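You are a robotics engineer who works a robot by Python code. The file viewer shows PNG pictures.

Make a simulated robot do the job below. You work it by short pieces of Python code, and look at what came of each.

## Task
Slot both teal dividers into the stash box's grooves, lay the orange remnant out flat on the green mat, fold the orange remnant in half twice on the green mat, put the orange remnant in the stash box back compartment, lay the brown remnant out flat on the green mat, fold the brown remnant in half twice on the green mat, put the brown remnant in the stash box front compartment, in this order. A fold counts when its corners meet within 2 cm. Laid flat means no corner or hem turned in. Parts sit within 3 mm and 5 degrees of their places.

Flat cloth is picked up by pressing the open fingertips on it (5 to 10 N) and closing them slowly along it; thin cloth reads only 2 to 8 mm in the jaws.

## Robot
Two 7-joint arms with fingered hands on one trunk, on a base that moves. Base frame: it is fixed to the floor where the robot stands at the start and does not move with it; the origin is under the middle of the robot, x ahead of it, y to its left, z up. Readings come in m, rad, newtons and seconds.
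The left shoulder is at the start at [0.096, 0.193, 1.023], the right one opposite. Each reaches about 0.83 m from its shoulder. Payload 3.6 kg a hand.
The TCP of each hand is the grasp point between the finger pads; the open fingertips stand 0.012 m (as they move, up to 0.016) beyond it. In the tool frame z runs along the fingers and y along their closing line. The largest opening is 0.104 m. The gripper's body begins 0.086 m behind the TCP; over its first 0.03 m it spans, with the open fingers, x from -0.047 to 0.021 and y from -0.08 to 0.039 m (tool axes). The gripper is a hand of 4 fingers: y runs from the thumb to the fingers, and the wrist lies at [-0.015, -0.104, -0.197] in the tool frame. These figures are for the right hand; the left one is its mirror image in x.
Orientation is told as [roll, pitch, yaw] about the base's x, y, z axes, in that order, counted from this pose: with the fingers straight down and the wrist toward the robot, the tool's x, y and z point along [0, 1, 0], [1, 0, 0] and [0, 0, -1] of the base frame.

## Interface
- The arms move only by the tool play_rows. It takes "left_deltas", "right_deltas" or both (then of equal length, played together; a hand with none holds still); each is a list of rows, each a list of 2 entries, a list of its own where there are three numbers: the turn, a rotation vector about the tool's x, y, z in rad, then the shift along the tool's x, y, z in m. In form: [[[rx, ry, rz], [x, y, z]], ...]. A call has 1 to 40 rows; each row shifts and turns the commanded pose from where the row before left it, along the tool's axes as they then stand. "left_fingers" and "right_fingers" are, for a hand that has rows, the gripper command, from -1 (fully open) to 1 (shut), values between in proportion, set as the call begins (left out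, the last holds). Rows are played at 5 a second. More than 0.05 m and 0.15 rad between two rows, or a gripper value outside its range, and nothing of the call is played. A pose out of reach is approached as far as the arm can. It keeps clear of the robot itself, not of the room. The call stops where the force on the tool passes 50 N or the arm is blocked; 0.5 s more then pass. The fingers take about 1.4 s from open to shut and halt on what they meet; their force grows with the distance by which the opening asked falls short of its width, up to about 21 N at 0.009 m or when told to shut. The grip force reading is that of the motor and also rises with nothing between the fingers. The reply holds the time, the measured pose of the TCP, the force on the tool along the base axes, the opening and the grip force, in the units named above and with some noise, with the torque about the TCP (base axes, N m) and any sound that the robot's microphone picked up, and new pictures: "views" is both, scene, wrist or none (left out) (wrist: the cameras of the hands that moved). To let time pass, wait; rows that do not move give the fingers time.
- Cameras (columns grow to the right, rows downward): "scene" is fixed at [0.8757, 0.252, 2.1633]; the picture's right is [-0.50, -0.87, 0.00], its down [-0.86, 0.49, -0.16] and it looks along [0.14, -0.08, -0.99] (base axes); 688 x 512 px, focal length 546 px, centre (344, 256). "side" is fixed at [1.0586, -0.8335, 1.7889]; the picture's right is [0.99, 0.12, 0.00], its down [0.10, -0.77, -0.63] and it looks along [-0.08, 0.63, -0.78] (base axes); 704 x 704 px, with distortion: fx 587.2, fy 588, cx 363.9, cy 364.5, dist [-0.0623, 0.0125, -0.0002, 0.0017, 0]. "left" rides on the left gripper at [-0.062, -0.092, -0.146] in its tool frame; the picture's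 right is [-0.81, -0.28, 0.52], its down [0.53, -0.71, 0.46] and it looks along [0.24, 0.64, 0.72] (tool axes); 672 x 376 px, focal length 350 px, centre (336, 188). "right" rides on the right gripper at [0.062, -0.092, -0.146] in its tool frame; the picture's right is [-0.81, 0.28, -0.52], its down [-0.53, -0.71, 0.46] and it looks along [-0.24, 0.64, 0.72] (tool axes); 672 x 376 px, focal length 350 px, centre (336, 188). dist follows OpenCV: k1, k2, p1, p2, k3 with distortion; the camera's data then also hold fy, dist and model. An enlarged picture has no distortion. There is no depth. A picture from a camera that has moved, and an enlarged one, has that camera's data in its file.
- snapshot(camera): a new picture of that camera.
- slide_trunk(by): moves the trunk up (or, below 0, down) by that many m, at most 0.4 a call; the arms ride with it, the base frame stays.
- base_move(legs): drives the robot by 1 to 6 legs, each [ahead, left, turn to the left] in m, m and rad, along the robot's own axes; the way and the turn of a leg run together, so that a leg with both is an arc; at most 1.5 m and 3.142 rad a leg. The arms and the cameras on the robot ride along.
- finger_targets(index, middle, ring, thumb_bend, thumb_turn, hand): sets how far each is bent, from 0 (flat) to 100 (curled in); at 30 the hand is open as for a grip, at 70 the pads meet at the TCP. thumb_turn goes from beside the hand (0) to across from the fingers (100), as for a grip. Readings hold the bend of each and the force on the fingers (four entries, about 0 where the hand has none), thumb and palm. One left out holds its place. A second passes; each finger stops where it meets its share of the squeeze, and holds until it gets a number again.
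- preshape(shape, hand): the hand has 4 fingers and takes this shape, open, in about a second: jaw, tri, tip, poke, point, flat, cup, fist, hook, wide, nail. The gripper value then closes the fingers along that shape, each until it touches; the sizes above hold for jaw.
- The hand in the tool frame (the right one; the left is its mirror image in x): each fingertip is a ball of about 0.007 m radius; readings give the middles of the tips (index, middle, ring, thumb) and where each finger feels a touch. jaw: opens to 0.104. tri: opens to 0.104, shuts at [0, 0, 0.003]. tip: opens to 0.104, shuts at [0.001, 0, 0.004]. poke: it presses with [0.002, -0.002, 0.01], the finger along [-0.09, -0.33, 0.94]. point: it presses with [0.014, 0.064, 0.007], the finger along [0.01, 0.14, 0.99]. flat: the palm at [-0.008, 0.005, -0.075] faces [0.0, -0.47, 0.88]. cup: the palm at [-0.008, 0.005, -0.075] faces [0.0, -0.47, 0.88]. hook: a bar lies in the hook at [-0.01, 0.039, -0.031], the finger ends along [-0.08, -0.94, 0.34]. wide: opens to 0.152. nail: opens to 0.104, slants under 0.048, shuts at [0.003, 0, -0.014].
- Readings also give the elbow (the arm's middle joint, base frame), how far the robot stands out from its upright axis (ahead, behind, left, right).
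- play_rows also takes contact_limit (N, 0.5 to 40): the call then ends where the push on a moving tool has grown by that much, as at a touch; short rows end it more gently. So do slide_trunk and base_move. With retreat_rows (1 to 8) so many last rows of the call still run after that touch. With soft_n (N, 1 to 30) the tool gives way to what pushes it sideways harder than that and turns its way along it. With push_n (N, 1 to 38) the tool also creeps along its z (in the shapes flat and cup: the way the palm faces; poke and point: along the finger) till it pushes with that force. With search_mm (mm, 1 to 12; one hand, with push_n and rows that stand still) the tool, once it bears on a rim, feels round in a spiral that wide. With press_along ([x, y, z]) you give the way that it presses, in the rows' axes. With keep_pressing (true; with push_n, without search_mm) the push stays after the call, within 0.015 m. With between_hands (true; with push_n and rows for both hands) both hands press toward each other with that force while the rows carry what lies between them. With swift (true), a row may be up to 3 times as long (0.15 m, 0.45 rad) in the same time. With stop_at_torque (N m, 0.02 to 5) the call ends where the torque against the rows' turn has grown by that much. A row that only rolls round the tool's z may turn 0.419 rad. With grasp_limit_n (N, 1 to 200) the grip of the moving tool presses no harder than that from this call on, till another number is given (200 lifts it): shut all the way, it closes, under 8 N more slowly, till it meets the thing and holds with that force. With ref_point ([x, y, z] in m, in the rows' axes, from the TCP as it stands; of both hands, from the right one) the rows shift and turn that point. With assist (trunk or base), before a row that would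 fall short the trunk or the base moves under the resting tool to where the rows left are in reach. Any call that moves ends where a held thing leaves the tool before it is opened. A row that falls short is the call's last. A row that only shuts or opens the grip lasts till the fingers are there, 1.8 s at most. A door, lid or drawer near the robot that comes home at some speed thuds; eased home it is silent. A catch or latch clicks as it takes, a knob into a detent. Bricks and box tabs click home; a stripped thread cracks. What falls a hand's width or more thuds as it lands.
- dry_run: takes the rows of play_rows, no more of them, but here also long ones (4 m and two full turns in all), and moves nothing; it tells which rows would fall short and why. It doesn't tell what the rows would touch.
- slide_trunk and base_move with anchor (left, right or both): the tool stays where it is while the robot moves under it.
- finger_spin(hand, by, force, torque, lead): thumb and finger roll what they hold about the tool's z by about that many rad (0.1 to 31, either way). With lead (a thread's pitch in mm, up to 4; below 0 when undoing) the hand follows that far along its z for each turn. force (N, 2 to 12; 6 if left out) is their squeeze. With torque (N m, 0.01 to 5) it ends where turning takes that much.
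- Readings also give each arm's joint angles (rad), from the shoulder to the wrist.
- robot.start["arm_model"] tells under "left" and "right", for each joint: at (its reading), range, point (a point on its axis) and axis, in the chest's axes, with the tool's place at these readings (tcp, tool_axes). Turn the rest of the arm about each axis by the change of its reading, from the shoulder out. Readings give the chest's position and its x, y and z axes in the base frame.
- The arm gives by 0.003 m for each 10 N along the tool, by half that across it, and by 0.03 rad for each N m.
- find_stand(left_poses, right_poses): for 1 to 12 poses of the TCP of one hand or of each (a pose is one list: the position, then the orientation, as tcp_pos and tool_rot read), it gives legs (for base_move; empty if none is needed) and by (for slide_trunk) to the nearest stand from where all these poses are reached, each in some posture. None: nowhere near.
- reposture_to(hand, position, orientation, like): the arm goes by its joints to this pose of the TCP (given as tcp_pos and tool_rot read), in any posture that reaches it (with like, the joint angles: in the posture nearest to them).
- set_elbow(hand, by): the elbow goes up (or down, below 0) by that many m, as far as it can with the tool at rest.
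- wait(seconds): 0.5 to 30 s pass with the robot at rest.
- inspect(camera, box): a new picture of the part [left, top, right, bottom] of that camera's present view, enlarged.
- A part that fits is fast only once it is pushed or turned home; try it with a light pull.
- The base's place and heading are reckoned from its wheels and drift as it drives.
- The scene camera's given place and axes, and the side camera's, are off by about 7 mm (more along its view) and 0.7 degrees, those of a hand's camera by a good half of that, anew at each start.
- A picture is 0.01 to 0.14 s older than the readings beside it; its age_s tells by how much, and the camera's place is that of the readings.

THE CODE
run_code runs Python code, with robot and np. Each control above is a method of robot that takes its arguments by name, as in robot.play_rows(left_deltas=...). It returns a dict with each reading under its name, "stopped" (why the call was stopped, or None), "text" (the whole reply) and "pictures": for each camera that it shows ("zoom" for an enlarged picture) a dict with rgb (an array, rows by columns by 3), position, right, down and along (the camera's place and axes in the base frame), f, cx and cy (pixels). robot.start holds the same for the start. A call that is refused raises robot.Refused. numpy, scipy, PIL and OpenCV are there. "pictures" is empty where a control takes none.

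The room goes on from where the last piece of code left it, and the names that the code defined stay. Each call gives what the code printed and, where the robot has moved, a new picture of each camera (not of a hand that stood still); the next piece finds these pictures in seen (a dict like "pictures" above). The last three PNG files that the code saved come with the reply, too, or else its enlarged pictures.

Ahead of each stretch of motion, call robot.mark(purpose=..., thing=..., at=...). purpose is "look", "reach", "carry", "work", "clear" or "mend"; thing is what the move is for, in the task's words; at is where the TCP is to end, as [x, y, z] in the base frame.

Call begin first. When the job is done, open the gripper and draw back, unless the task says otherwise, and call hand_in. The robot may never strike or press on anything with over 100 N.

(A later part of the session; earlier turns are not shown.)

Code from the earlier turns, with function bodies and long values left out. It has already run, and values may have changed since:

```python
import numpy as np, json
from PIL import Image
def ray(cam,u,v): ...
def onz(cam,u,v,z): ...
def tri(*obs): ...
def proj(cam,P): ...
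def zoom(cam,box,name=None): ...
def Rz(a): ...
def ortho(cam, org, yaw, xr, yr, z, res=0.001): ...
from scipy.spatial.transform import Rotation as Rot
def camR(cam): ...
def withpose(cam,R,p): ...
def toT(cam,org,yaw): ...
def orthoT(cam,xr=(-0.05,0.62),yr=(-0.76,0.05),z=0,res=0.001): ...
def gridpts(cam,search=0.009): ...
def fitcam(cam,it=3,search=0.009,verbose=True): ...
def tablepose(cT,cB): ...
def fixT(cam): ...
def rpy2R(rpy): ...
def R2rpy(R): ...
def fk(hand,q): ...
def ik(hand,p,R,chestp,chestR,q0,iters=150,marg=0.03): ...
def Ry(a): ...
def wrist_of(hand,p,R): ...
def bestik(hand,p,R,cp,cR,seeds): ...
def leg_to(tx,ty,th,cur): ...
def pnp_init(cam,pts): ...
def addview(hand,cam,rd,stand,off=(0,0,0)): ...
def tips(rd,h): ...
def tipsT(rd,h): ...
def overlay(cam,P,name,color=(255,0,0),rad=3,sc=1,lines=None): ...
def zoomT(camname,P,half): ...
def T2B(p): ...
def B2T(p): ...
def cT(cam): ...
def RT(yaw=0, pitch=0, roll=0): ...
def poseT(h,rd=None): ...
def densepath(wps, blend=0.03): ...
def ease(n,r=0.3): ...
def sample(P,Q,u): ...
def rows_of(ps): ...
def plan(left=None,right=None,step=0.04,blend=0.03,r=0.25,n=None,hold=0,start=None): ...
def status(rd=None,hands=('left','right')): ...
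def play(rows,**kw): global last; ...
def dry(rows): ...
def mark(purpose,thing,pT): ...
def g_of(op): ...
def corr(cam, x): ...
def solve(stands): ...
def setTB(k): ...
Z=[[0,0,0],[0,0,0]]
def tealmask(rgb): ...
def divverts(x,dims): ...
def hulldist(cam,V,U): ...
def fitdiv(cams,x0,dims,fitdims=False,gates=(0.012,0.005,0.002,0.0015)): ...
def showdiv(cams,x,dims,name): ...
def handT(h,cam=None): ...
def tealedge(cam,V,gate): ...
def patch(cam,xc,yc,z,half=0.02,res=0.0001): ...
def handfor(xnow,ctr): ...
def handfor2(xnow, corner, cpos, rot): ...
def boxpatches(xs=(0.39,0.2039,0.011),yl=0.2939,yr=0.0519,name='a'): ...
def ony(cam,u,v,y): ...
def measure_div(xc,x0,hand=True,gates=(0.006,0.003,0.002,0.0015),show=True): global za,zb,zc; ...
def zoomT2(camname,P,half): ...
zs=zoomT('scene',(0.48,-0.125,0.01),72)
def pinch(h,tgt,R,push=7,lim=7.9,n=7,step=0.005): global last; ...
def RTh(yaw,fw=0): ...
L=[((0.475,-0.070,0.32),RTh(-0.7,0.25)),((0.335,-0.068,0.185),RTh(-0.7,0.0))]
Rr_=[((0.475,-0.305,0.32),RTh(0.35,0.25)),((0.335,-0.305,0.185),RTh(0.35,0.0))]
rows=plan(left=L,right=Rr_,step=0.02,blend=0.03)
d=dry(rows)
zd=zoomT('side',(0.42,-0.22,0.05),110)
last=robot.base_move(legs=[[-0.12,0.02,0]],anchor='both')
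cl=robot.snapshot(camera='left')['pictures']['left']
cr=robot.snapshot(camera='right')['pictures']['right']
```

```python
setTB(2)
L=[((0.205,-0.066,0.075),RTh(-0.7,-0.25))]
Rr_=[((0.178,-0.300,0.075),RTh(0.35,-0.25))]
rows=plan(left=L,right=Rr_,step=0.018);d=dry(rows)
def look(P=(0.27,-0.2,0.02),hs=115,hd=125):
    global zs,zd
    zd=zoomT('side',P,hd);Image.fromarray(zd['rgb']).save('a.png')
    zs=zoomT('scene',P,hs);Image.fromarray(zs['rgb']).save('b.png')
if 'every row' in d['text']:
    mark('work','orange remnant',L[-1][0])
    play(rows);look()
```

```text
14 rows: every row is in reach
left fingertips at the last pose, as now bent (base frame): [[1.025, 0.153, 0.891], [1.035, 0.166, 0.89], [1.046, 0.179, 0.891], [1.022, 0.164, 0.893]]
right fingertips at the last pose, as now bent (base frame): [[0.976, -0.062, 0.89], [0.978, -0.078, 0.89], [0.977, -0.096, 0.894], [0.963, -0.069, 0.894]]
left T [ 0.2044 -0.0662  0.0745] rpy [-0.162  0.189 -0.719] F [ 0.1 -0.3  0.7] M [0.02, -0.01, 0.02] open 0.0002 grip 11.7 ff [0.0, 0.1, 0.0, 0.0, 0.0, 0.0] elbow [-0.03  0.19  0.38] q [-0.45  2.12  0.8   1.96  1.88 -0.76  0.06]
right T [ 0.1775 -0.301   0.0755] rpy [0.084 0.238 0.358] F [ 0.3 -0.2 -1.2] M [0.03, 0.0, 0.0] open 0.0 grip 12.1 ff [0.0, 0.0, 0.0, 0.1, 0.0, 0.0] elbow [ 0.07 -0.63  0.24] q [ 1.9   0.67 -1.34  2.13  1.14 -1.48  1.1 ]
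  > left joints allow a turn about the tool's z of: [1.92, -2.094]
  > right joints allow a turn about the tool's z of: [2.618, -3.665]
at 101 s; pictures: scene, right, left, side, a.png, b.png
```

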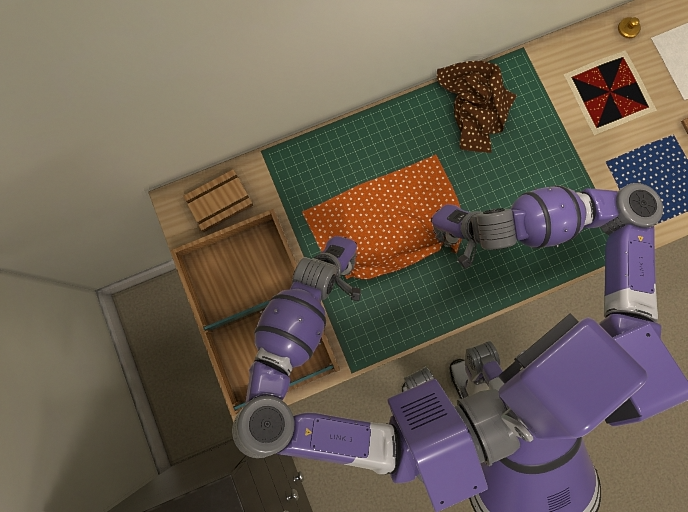

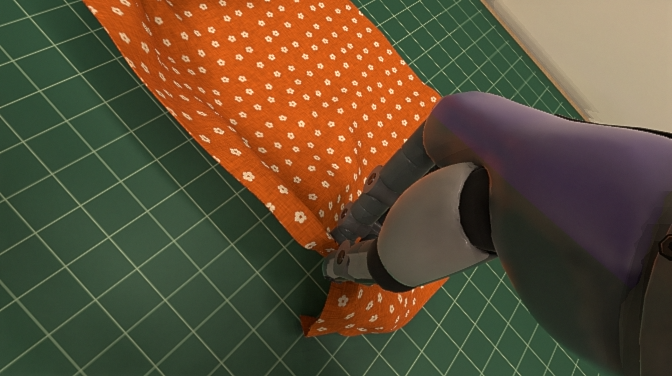

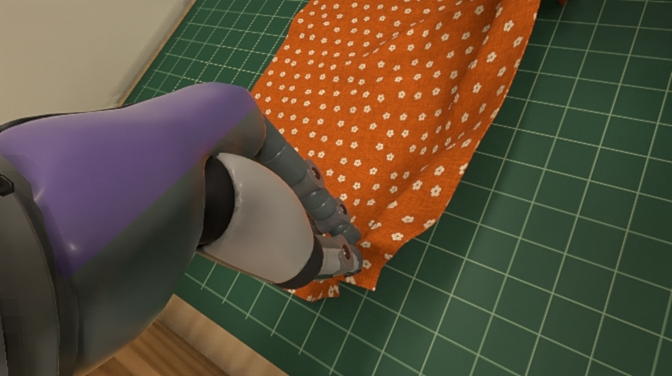

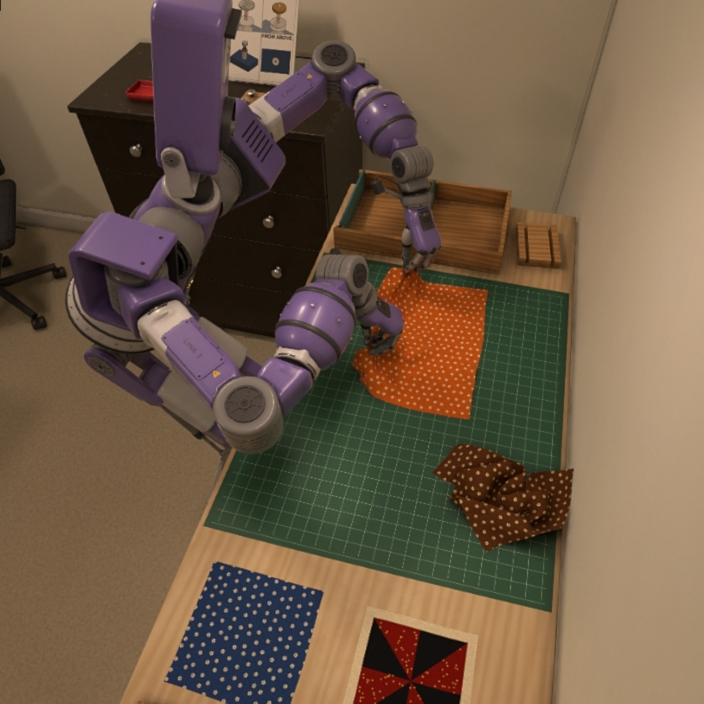

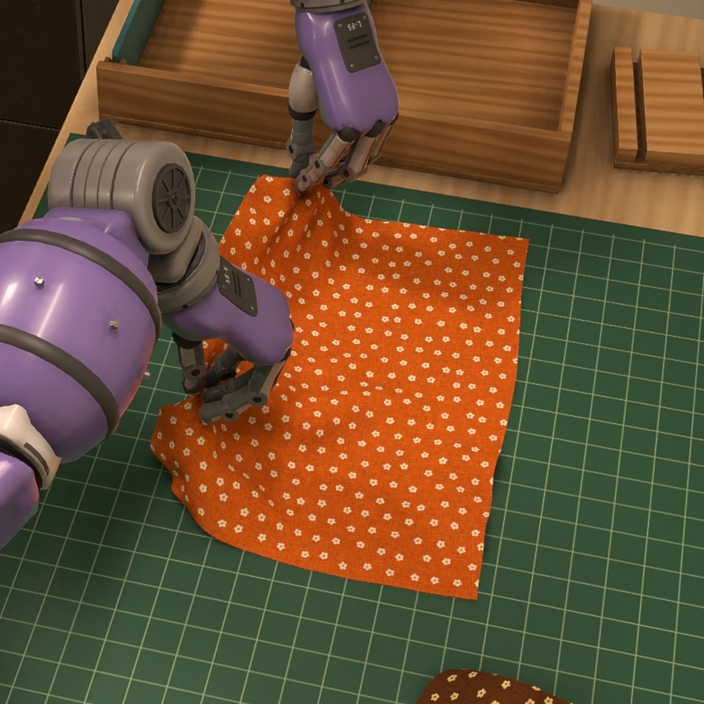

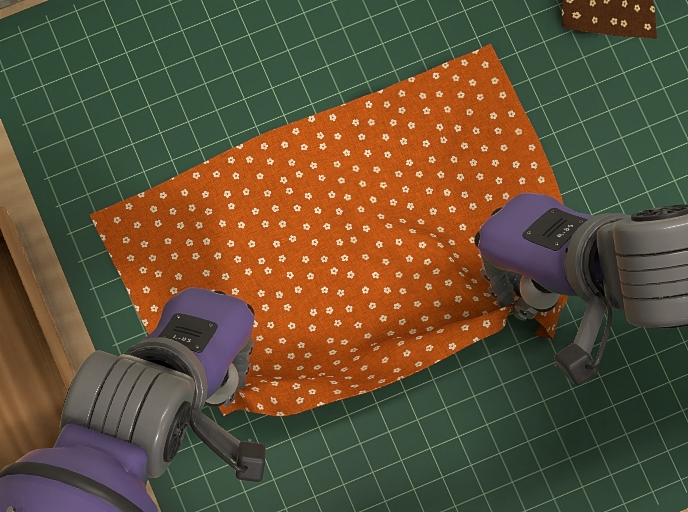

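```python
zr=robot.inspect(camera='right',box=[250,230,470,354])['pictures']['zoom'];Image.fromarray(zr['rgb']).save('a.png')
z3=zoomT('side',(0.17,-0.335,0.04),40);Image.fromarray(z3['rgb']).save('b.png')
z4=zoomT('scene',(0.17,-0.335,0.04),40);Image.fromarray(z4['rgb']).save('c.png')
zrT=handT('right',zr)
print('B',tri((zs,492,44),(zd,477,599)),'D',tri((zs,90,214),(zd,529,239)))
```

```text
B (array([ 0.3958, -0.3893,  0.003 ]), [0.0006, 0.0006]) D (array([ 0.3892, -0.0206,  0.0016]), [0.0001, 0.0001])
at 101 s; pictures: a.png, b.png, c.png
```

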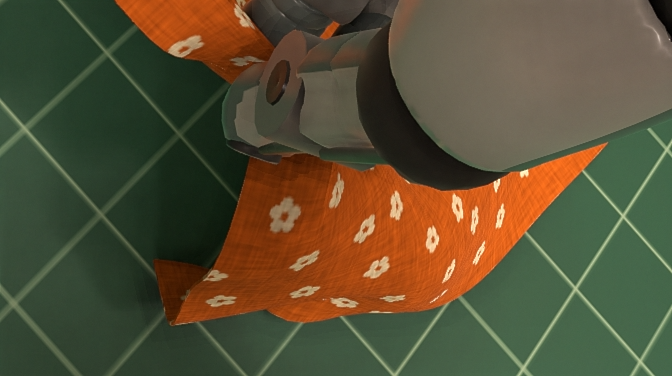

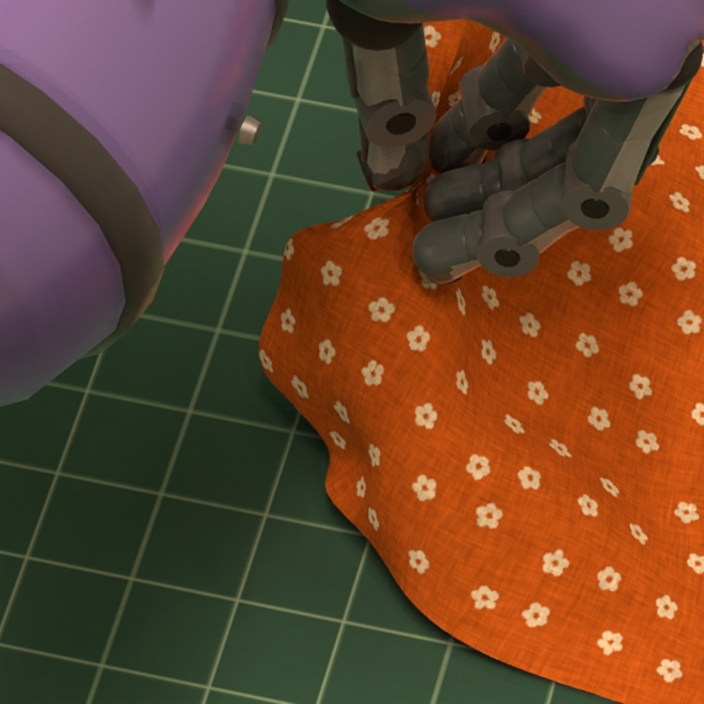

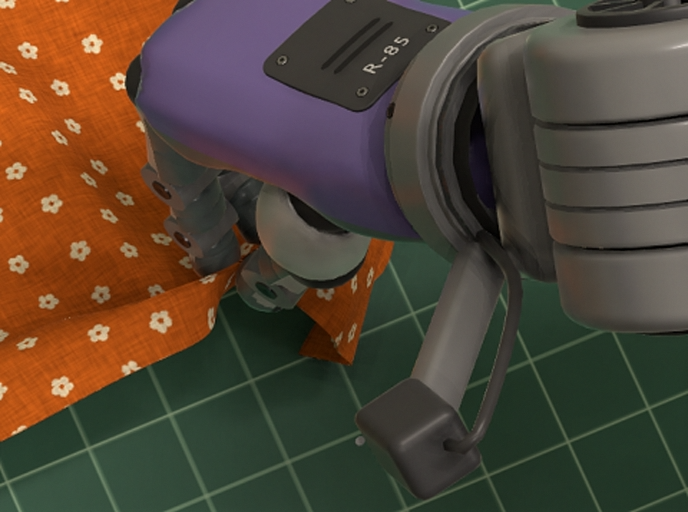

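```python
print('tip',tri((zrT,155,260),(z4,299,356)),'fold',tri((zrT,171,325),(z4,352,364)),'fl',tri((zrT,284,215),(z4,325,293),(z3,377,228)))
print('fold/side',tri((z3,260,358),(z4,352,364)),'fl2',tri((zrT,221,300),(z3,266,361)),'fl3',tri((zrT,214,276),(z3,288,320)), tri((zrT,304,260),(z3,326,351)))
print(tipsT(last,'right'))
```

```text
tip (array([ 0.1536, -0.32  ,  0.0009]), [0.0001, 0.0001]) fold (array([ 0.1449, -0.3299,  0.012 ]), [0.0005, 0.0005]) fl (array([ 0.1647, -0.3176,  0.0632]), [0.0021, 0.003, 0.0051])
fold/side (array([ 0.1441, -0.3277,  0.0225]), [0.0001, 0.0001]) fl2 (array([ 0.1496, -0.3307,  0.0277]), [0.0032, 0.0032]) fl3 (array([ 0.1516, -0.324 ,  0.035 ]), [0.0015, 0.0015]) (array([ 0.1645, -0.3343,  0.0404]), [0.0026, 0.0026])
[[ 0.1807 -0.2941  0.0693]
 [ 0.1847 -0.3098  0.0702]
 [ 0.1866 -0.3277  0.0741]
 [ 0.1683 -0.3027  0.0742]]
at 101 s; pictures: none, as the robot has not moved
```

```python
L=[((0.19,-0.066,0.065),RTh(-0.7,-0.25)),((0.172,-0.066,0.042),RTh(-0.7,-0.25))]
Rr_=[((0.165,-0.262,0.072),RTh(0.35,-0.25)),((0.148,-0.238,0.042),RTh(0.35,-0.25))]
rows=plan(left=L,right=Rr_,step=0.014,blend=0.02);d=dry(rows)
if 'every row' in d['text']:
    mark('work','orange remnant',Rr_[-1][0])
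    play(rows);look()
    zr=robot.inspect(camera='right',box=[250,200,560,376])['pictures']['zoom'];Image.fromarray(zr['rgb']).save('c.png')
```

```text
8 rows: every row is in reach
left fingertips at the last pose, as now bent (base frame): [[0.993, 0.156, 0.859], [1.003, 0.171, 0.858], [1.014, 0.183, 0.858], [0.989, 0.168, 0.861]]
right fingertips at the last pose, as now bent (base frame): [[0.954, 0.004, 0.856], [0.956, -0.012, 0.857], [0.955, -0.03, 0.86], [0.941, -0.003, 0.861]]
left T [ 0.1724 -0.0649  0.0417] rpy [-0.162  0.188 -0.717] F [-0.1  0.5 -0.2] M [0.01, 0.03, 0.0] open 0.0002 grip 11.8 ff [0.0, 0.1, 0.0, 0.1, 0.0, 0.0] elbow [-0.04  0.2   0.36] q [-0.45  2.06  0.72  2.08  1.73 -0.68  0.17]
right T [ 0.1481 -0.2359  0.0419] rpy [0.091 0.234 0.359] F [ 0.3 -0.3  0.2] M [0.02, 0.01, -0.03] open 0.0 grip 12.1 ff [0.1, 0.0, 0.1, 0.1, 0.1, 0.1] elbow [ 0.09 -0.57  0.22] q [ 1.85  0.48 -1.43  2.14  1.   -1.51  1.29]
  > left joints allow a turn about the tool's z of: [2.269, -2.269]
  > right joints allow a turn about the tool's z of: [2.443, -3.84]
at 103 s; pictures: scene, right, left, side, a.png, b.png, c.png
```

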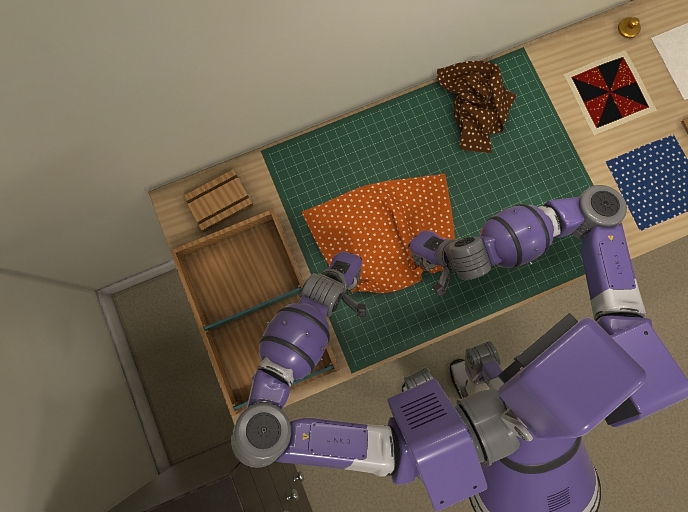

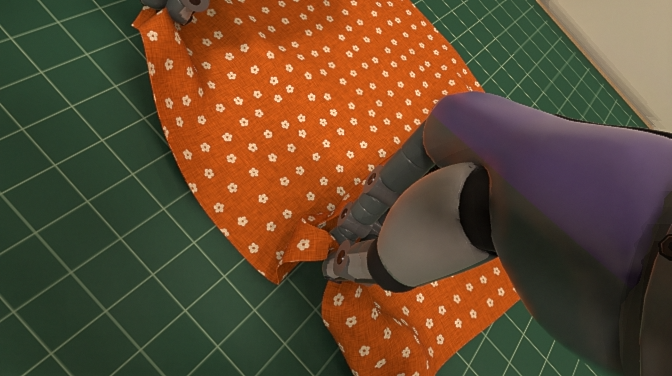

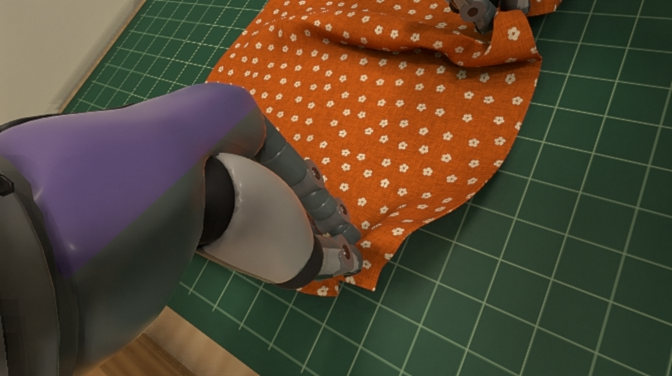

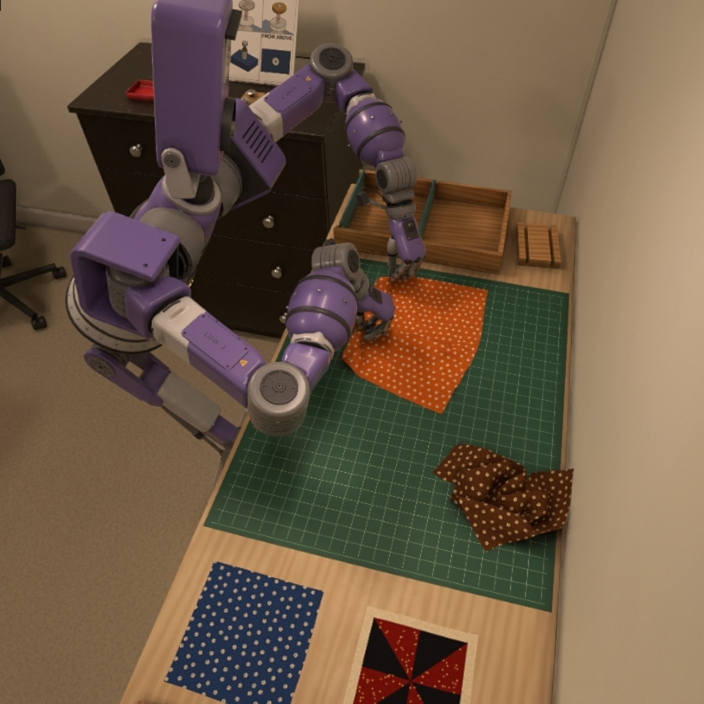

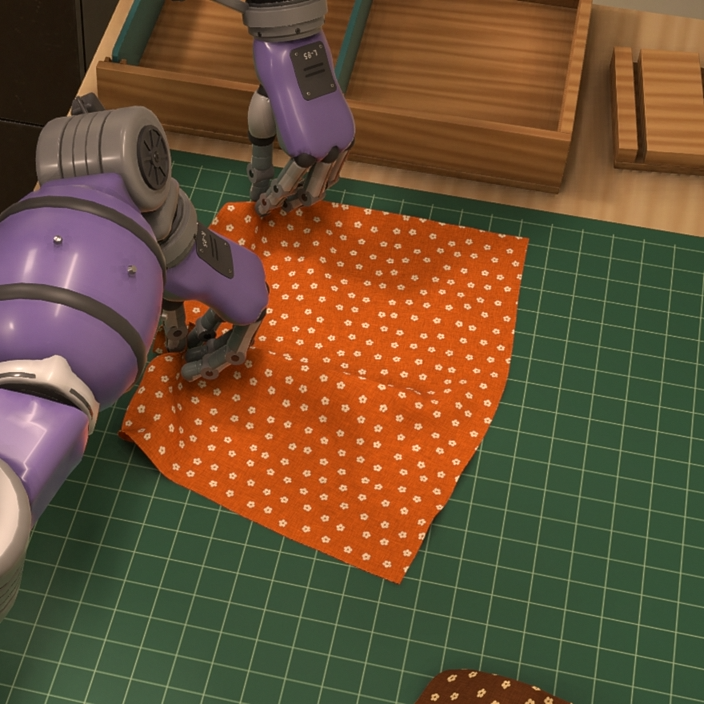

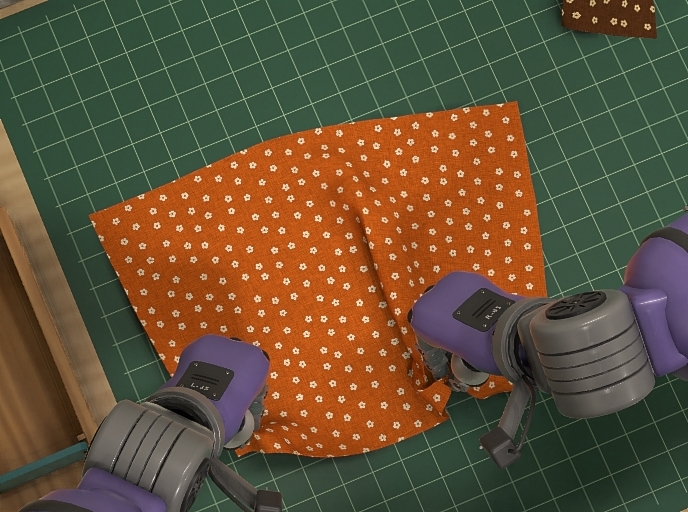

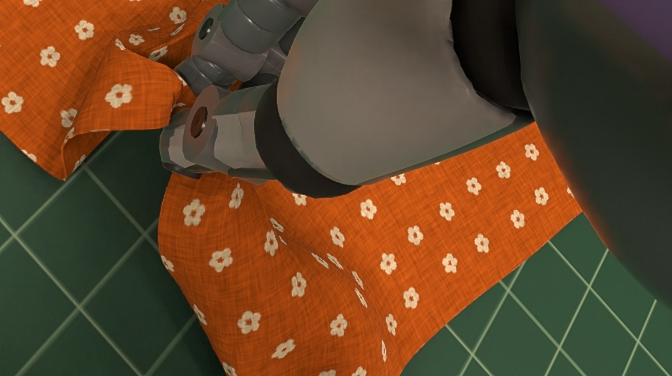

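```python
z3=zoomT('side',(0.12,-0.30,0.01),40);Image.fromarray(z3['rgb']).save('b.png')
z4=zoomT('scene',(0.12,-0.30,0.01),40);Image.fromarray(z4['rgb']).save('c.png')
```

```text
at 103 s; pictures: b.png, c.png
```

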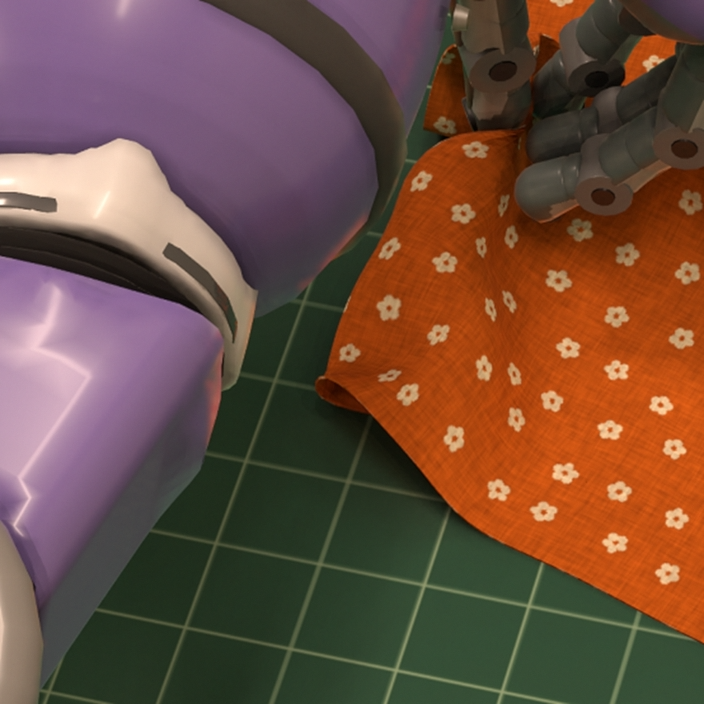

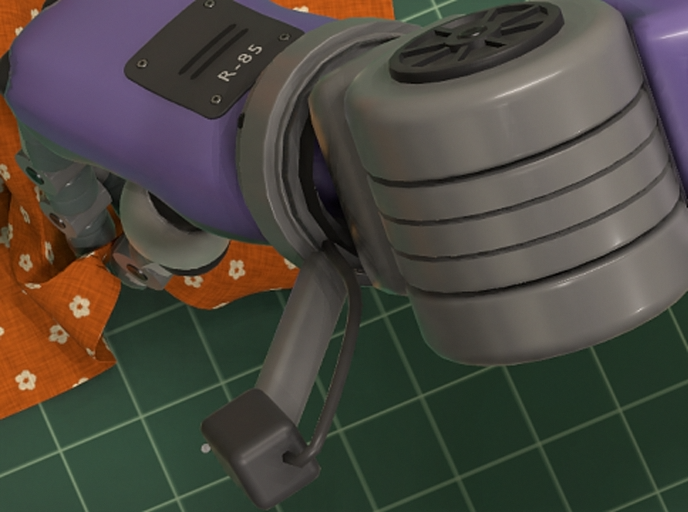

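```python
def tilt(R,d,ang):
    d=np.array([d[0],d[1],0.]);d/=np.linalg.norm(d);ax=np.cross([0,0,-1.],d)
    return Rot.from_rotvec(ax*ang).as_matrix()@R
R1=tilt(RTh(0.35,-0.25),(-0.2,-1),0.4);R2=tilt(RTh(0.35,-0.25),(-0.2,-1),0.7)
Rr_=[((0.146,-0.255,0.062),R1),((0.140,-0.298,0.062),R2)]
rows=plan(right=Rr_,step=0.025,blend=0.02);d=dry(rows)
if 'every row' in d['text']:
    mark('mend','orange remnant',Rr_[-1][0])
    play(rows);look()
    z3=zoomT('side',(0.13,-0.35,0.02),45);Image.fromarray(z3['rgb']).save('c.png')
```

```text
12 rows: every row is in reach
right fingertips at the last pose, as now bent (base frame): [[0.937, -0.062, 0.873], [0.94, -0.074, 0.882], [0.941, -0.086, 0.897], [0.926, -0.064, 0.883]]
right T [ 0.1409 -0.2993  0.0624] rpy [-0.606  0.532  0.09 ] F [0.4 0.7 0. ] M [0.02, 0.02, 0.0] open 0.0 grip 12.0 ff [0.0, 0.1, 0.0, 0.0, 0.0, 0.1] elbow [ 0.12 -0.48  0.33] q [ 2.25  0.18 -1.8   1.86  1.44 -1.81  1.22]
  > right joints allow a turn about the tool's z of: [1.222, -2.443]
at 106 s; pictures: scene, right, side, a.png, b.png, c.png
```

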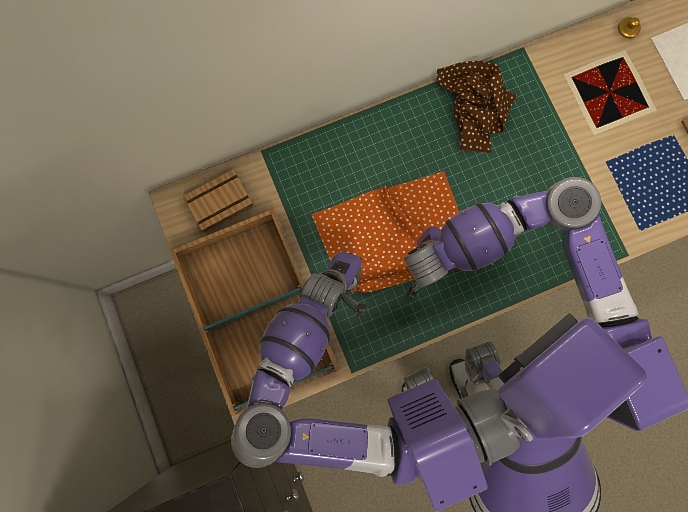

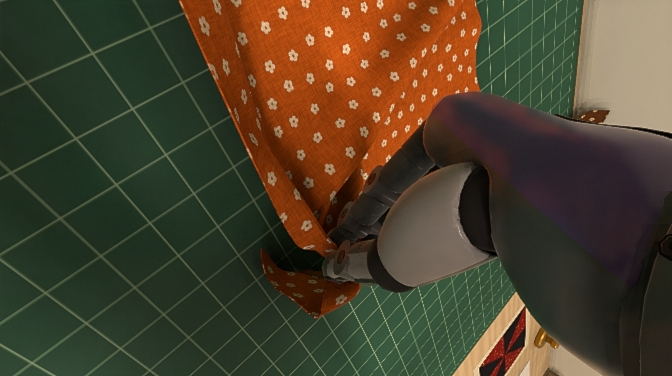

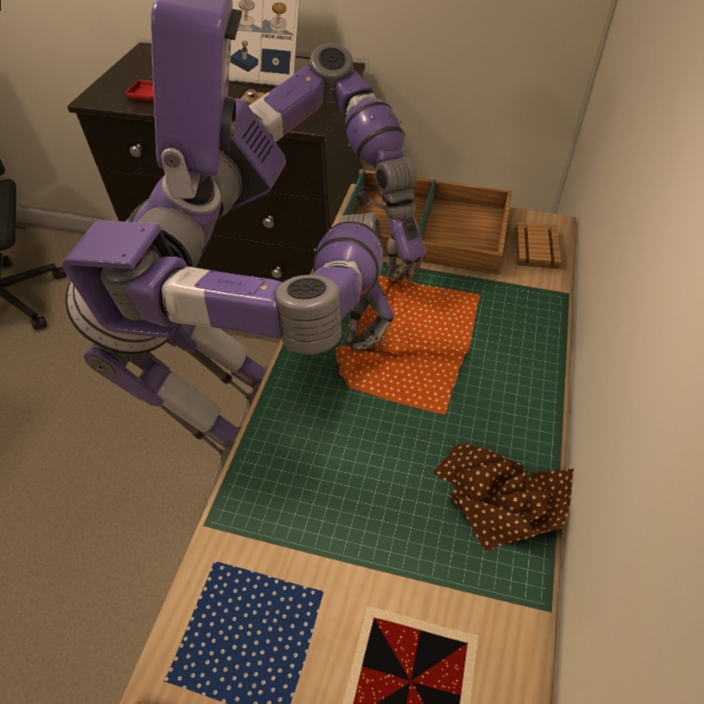

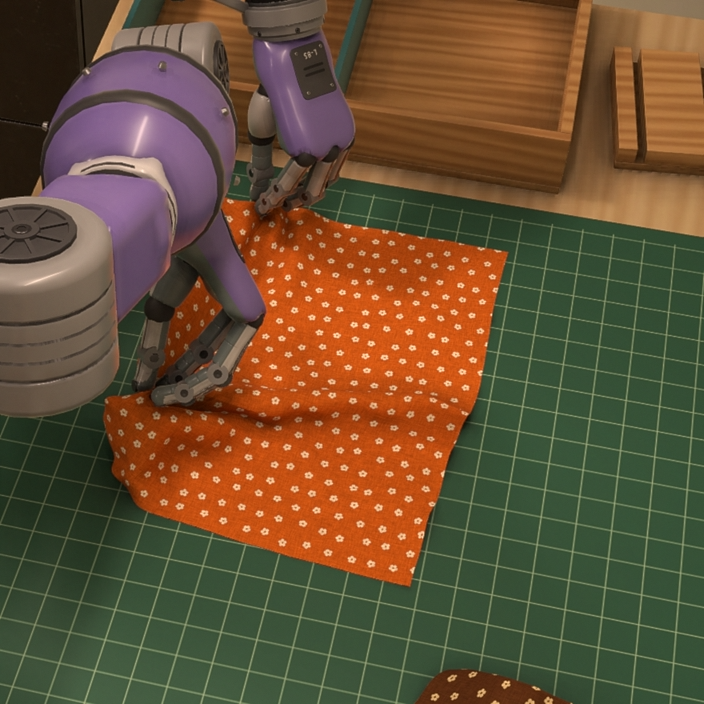

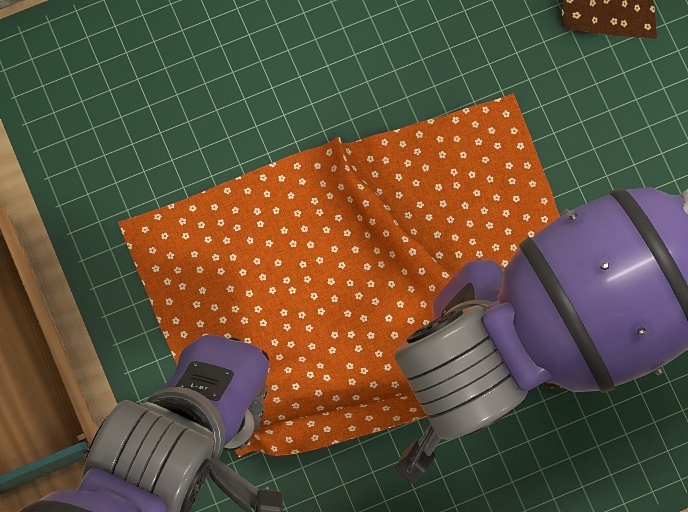

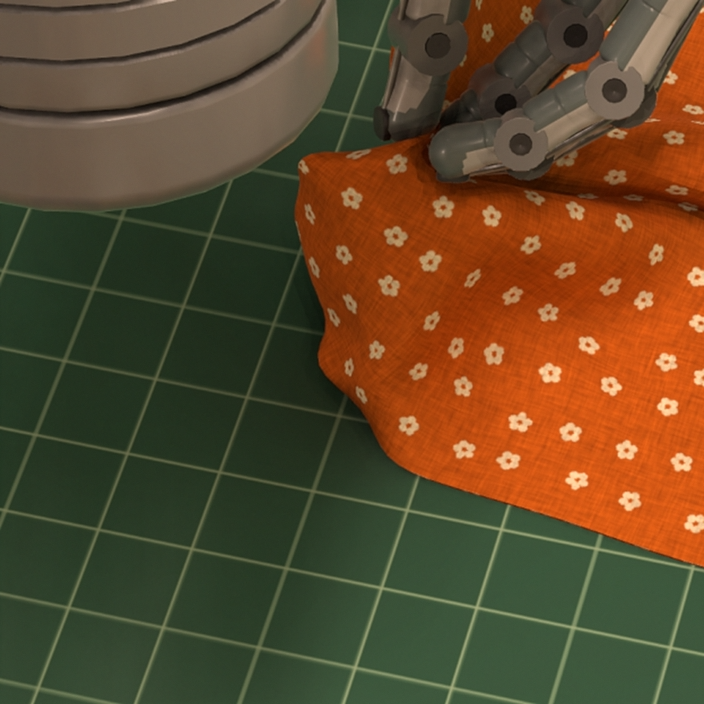

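```python
Rr_=[((0.175,-0.292,0.115),R2)]
L=[((0.185,-0.065,0.06),RTh(-0.7,-0.25))]
rows=plan(left=L,right=Rr_,step=0.02);d=dry(rows)
if 'every row' in d['text']:
    mark('mend','orange remnant',Rr_[-1][0])
    play(rows)
    zr=robot.inspect(camera='right',box=[180,190,480,376])['pictures']['zoom'];Image.fromarray(zr['rgb']).save('a.png');zrT=handT('right',zr)
    z3=zoomT('side',(0.16,-0.35,0.05),50);Image.fromarray(z3['rgb']).save('c.png')
```

```text
4 rows: every row is in reach
left fingertips at the last pose, as now bent (base frame): [[1.006, 0.154, 0.877], [1.016, 0.169, 0.876], [1.027, 0.181, 0.876], [1.002, 0.166, 0.879]]
right fingertips at the last pose, as now bent (base frame): [[0.972, -0.059, 0.925], [0.975, -0.072, 0.935], [0.976, -0.083, 0.949], [0.96, -0.061, 0.936]]
left T [ 0.1841 -0.066   0.0601] rpy [-0.161  0.192 -0.719] F [-0.   0.1  0.5] M [-0.03, 0.0, -0.02] open 0.0002 grip 11.6 ff [0.0, 0.0, 0.0, 0.0, 0.1, 0.0] elbow [-0.04  0.19  0.37] q [-0.44  2.08  0.76  2.04  1.8  -0.73  0.12]
right T [ 0.1755 -0.2926  0.1138] rpy [-0.597  0.54   0.093] F [ 0.7 -0.3  0. ] M [0.03, -0.01, 0.01] open 0.0 grip 11.8 ff [0.0, 0.0, 0.0, 0.0, 0.0, 0.0] elbow [ 0.12 -0.47  0.37] q [ 2.38  0.16 -1.79  1.71  1.54 -1.8   1.07]
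  > left joints allow a turn about the tool's z of: [2.269, -1.222]
  > right joints allow a turn about the tool's z of: [1.222, -2.094]
at 108 s; pictures: scene, right, left, side, a.png, c.png
```

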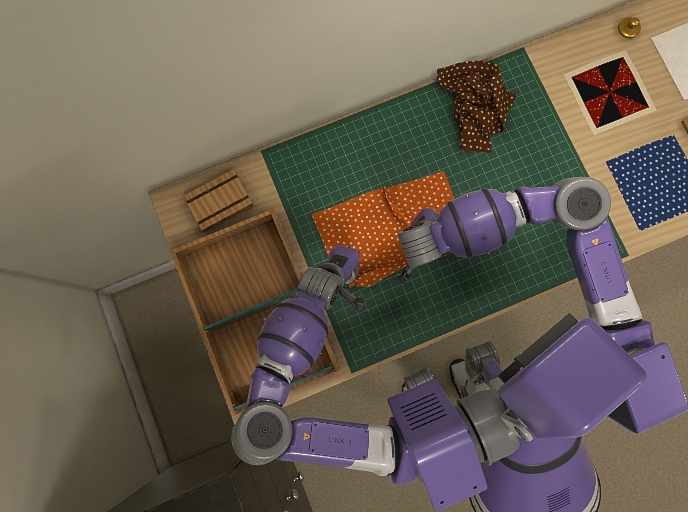

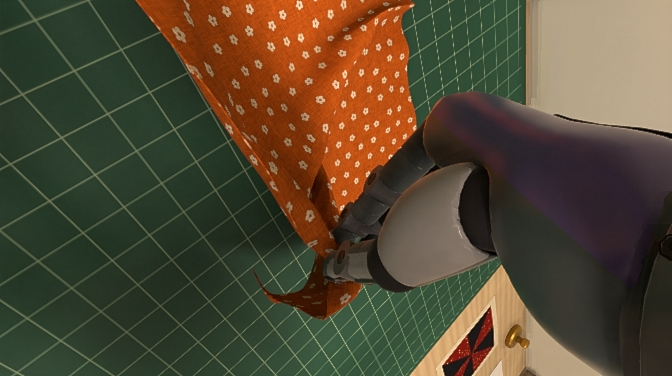

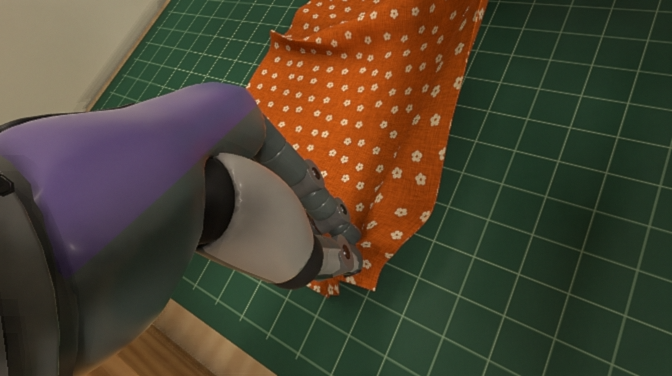

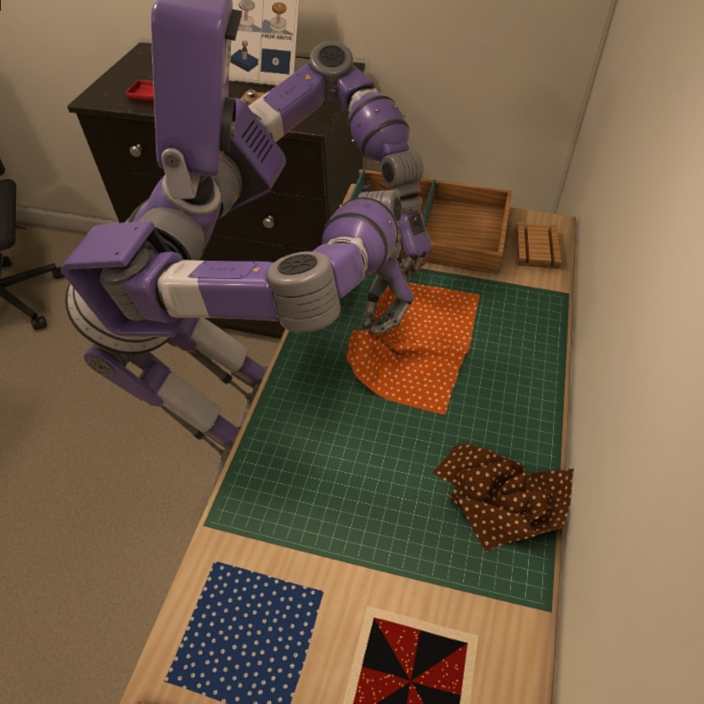

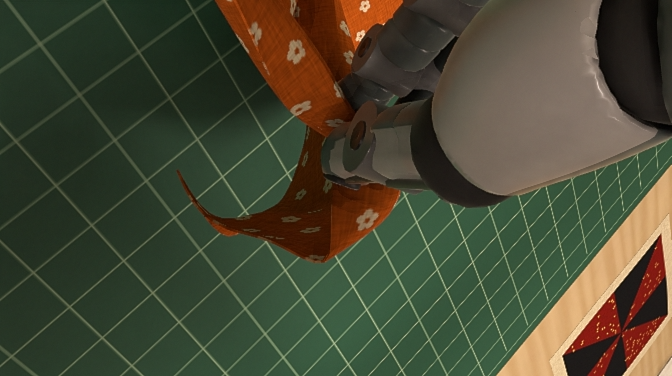

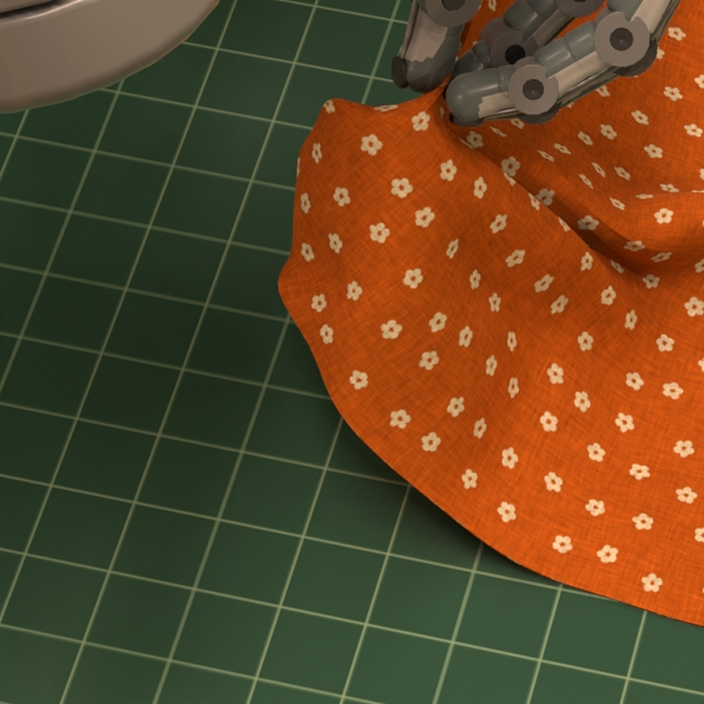

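```python
Rr_=[((0.175,-0.275,0.075),R2),((0.160,-0.250,0.040),R1),((0.150,-0.250,0.022),tilt(RTh(0.35,-0.25),(-0.2,-1),0.2))]
L=[((0.170,-0.066,0.035),RTh(-0.7,-0.25))]
rows=plan(left=L,right=Rr_,step=0.022,blend=0.015);d=dry(rows)
if 'every row' in d['text']:
    mark('mend','orange remnant',Rr_[-1][0])
    play(rows)
    zr=robot.inspect(camera='right',box=[200,190,530,376])['pictures']['zoom'];Image.fromarray(zr['rgb']).save('a.png');zrT=handT('right',zr)
    z3=zoomT('side',(0.12,-0.31,0.01),50);Image.fromarray(z3['rgb']).save('c.png')
```

```text
12 rows: every row is in reach
left fingertips at the last pose, as now bent (base frame): [[0.992, 0.156, 0.852], [1.001, 0.171, 0.851], [1.012, 0.183, 0.851], [0.988, 0.168, 0.854]]
right fingertips at the last pose, as now bent (base frame): [[0.954, -0.01, 0.836], [0.956, -0.025, 0.839], [0.955, -0.042, 0.846], [0.941, -0.016, 0.842]]
left T [ 0.1711 -0.0659  0.0348] rpy [-0.161  0.192 -0.719] F [-0.3  0.6  0.1] M [0.01, 0.0, 0.0] open 0.0002 grip 11.7 ff [0.1, 0.0, 0.0, 0.0, 0.0, 0.0] elbow [-0.04  0.2   0.36] q [-0.48  2.05  0.74  2.09  1.7  -0.68  0.18]
right T [ 0.1501 -0.2499  0.0233] rpy [-0.093  0.335  0.316] F [ 0.  -0.4  0.5] M [0.02, 0.02, 0.03] open 0.0 grip 11.4 ff [0.0, 0.0, 0.1, 0.0, 0.0, 0.0] elbow [ 0.11 -0.54  0.31] q [ 2.18  0.37 -1.8   2.03  1.19 -1.38  1.38]
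  > left joints allow a turn about the tool's z of: [2.269, -2.269]
  > right joints allow a turn about the tool's z of: [2.269, -3.665]
at 111 s; pictures: scene, right, left, side, a.png, c.png
```

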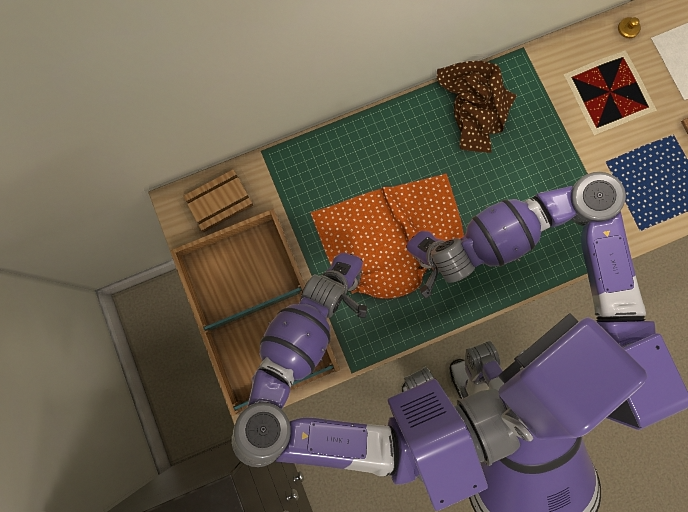

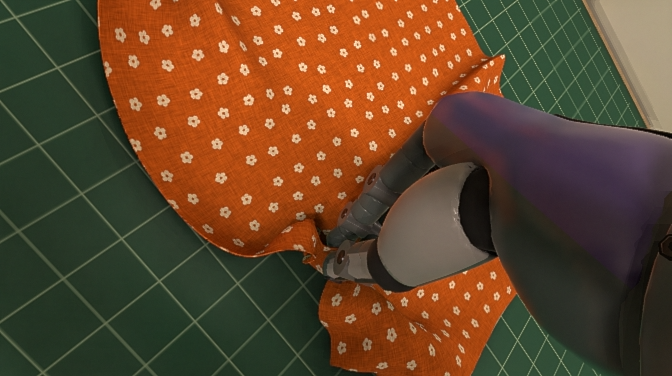

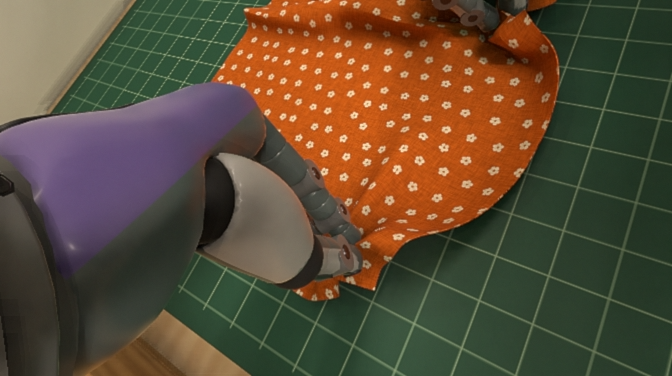

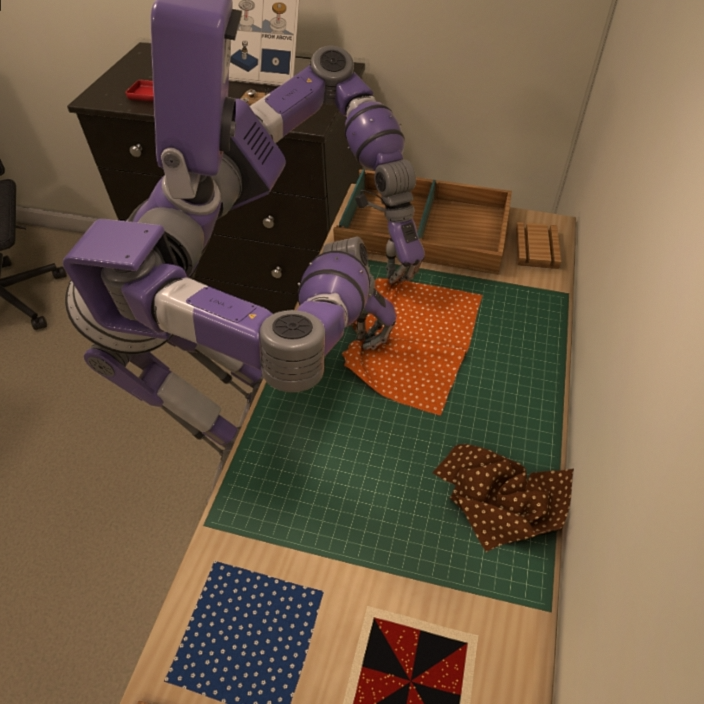

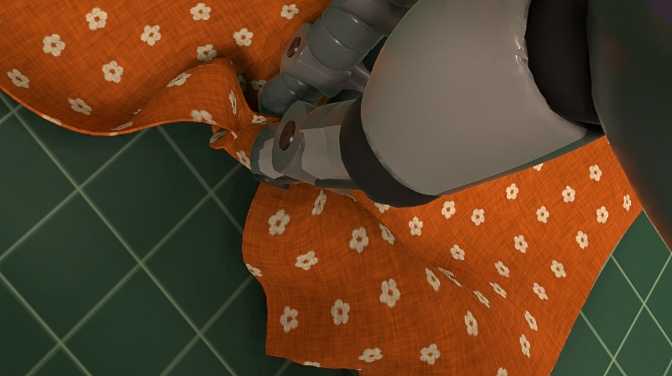

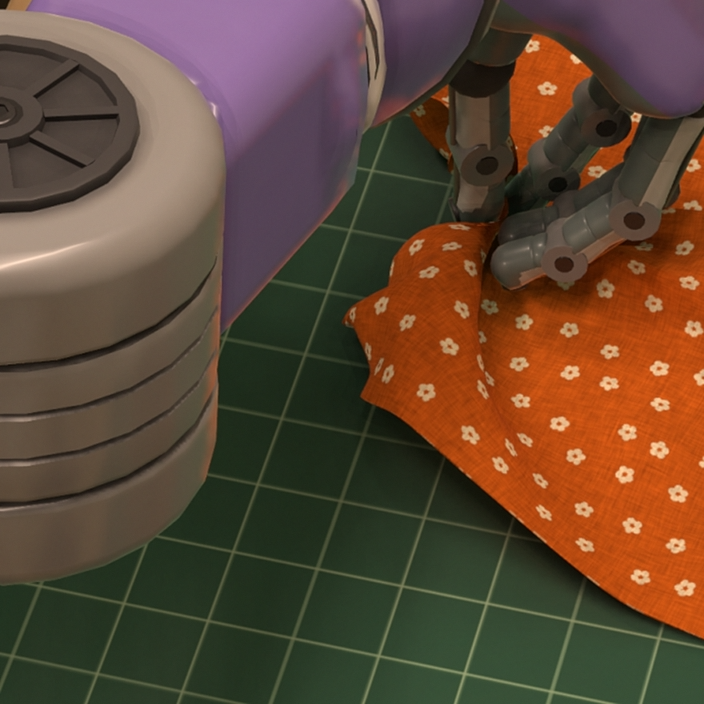

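```python
p,R=poseT('right')
mark('mend','orange remnant',(0.135,-0.305,0.07))
play({'right_deltas':[Z]},right_fingers=g_of(0.034))
rows=plan(right=[(p+[0,0,0.045],R),((0.135,-0.305,0.075),RT(0.7))],step=0.025,blend=0.015);d=dry(rows)
if 'every row' in d['text']:
    play(rows)
    zr=robot.inspect(camera='right',box=[130,150,530,376])['pictures']['zoom'];Image.fromarray(zr['rgb']).save('a.png');zrT=handT('right',zr)
    z3=zoomT('side',(0.12,-0.31,0.01),50);Image.fromarray(z3['rgb']).save('c.png')
    z4=zoomT('scene',(0.12,-0.31,0.01),50);Image.fromarray(z4['rgb']).save('b.png')
```

```text
right T [ 0.15   -0.2498  0.023 ] rpy [-0.094  0.334  0.312] F [-0.3  0.1  0.8] M [0.0, 0.04, -0.02] open 0.0339 grip 0.1 ff [0.0, 0.0, 0.1, 0.1, 0.0, 0.1] elbow [ 0.11 -0.54  0.31] q [ 2.18  0.37 -1.8   2.03  1.2  -1.38  1.38]
  > right joints allow a turn about the tool's z of: [2.269, -3.665]
11 rows: every row is in reach
right fingertips at the last pose, as now bent (base frame): [[0.945, -0.05, 0.891], [0.954, -0.064, 0.891], [0.963, -0.078, 0.895], [0.907, -0.081, 0.892]]
right T [ 0.1349 -0.3051  0.0744] rpy [-0.001 -0.002  0.703] F [ 0.5 -0.   1.2] M [0.01, 0.0, -0.01] open 0.0339 grip 0.0 ff [0.1, 0.0, 0.1, 0.0, 0.0, 0.0] elbow [ 0.04 -0.67  0.31] q [ 2.19  0.85 -1.76  2.44  0.93 -1.07  1.06]
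  > right joints allow a turn about the tool's z of: [1.745, -4.014]
at 115 s; pictures: scene, right, side, a.png, c.png, b.png
```

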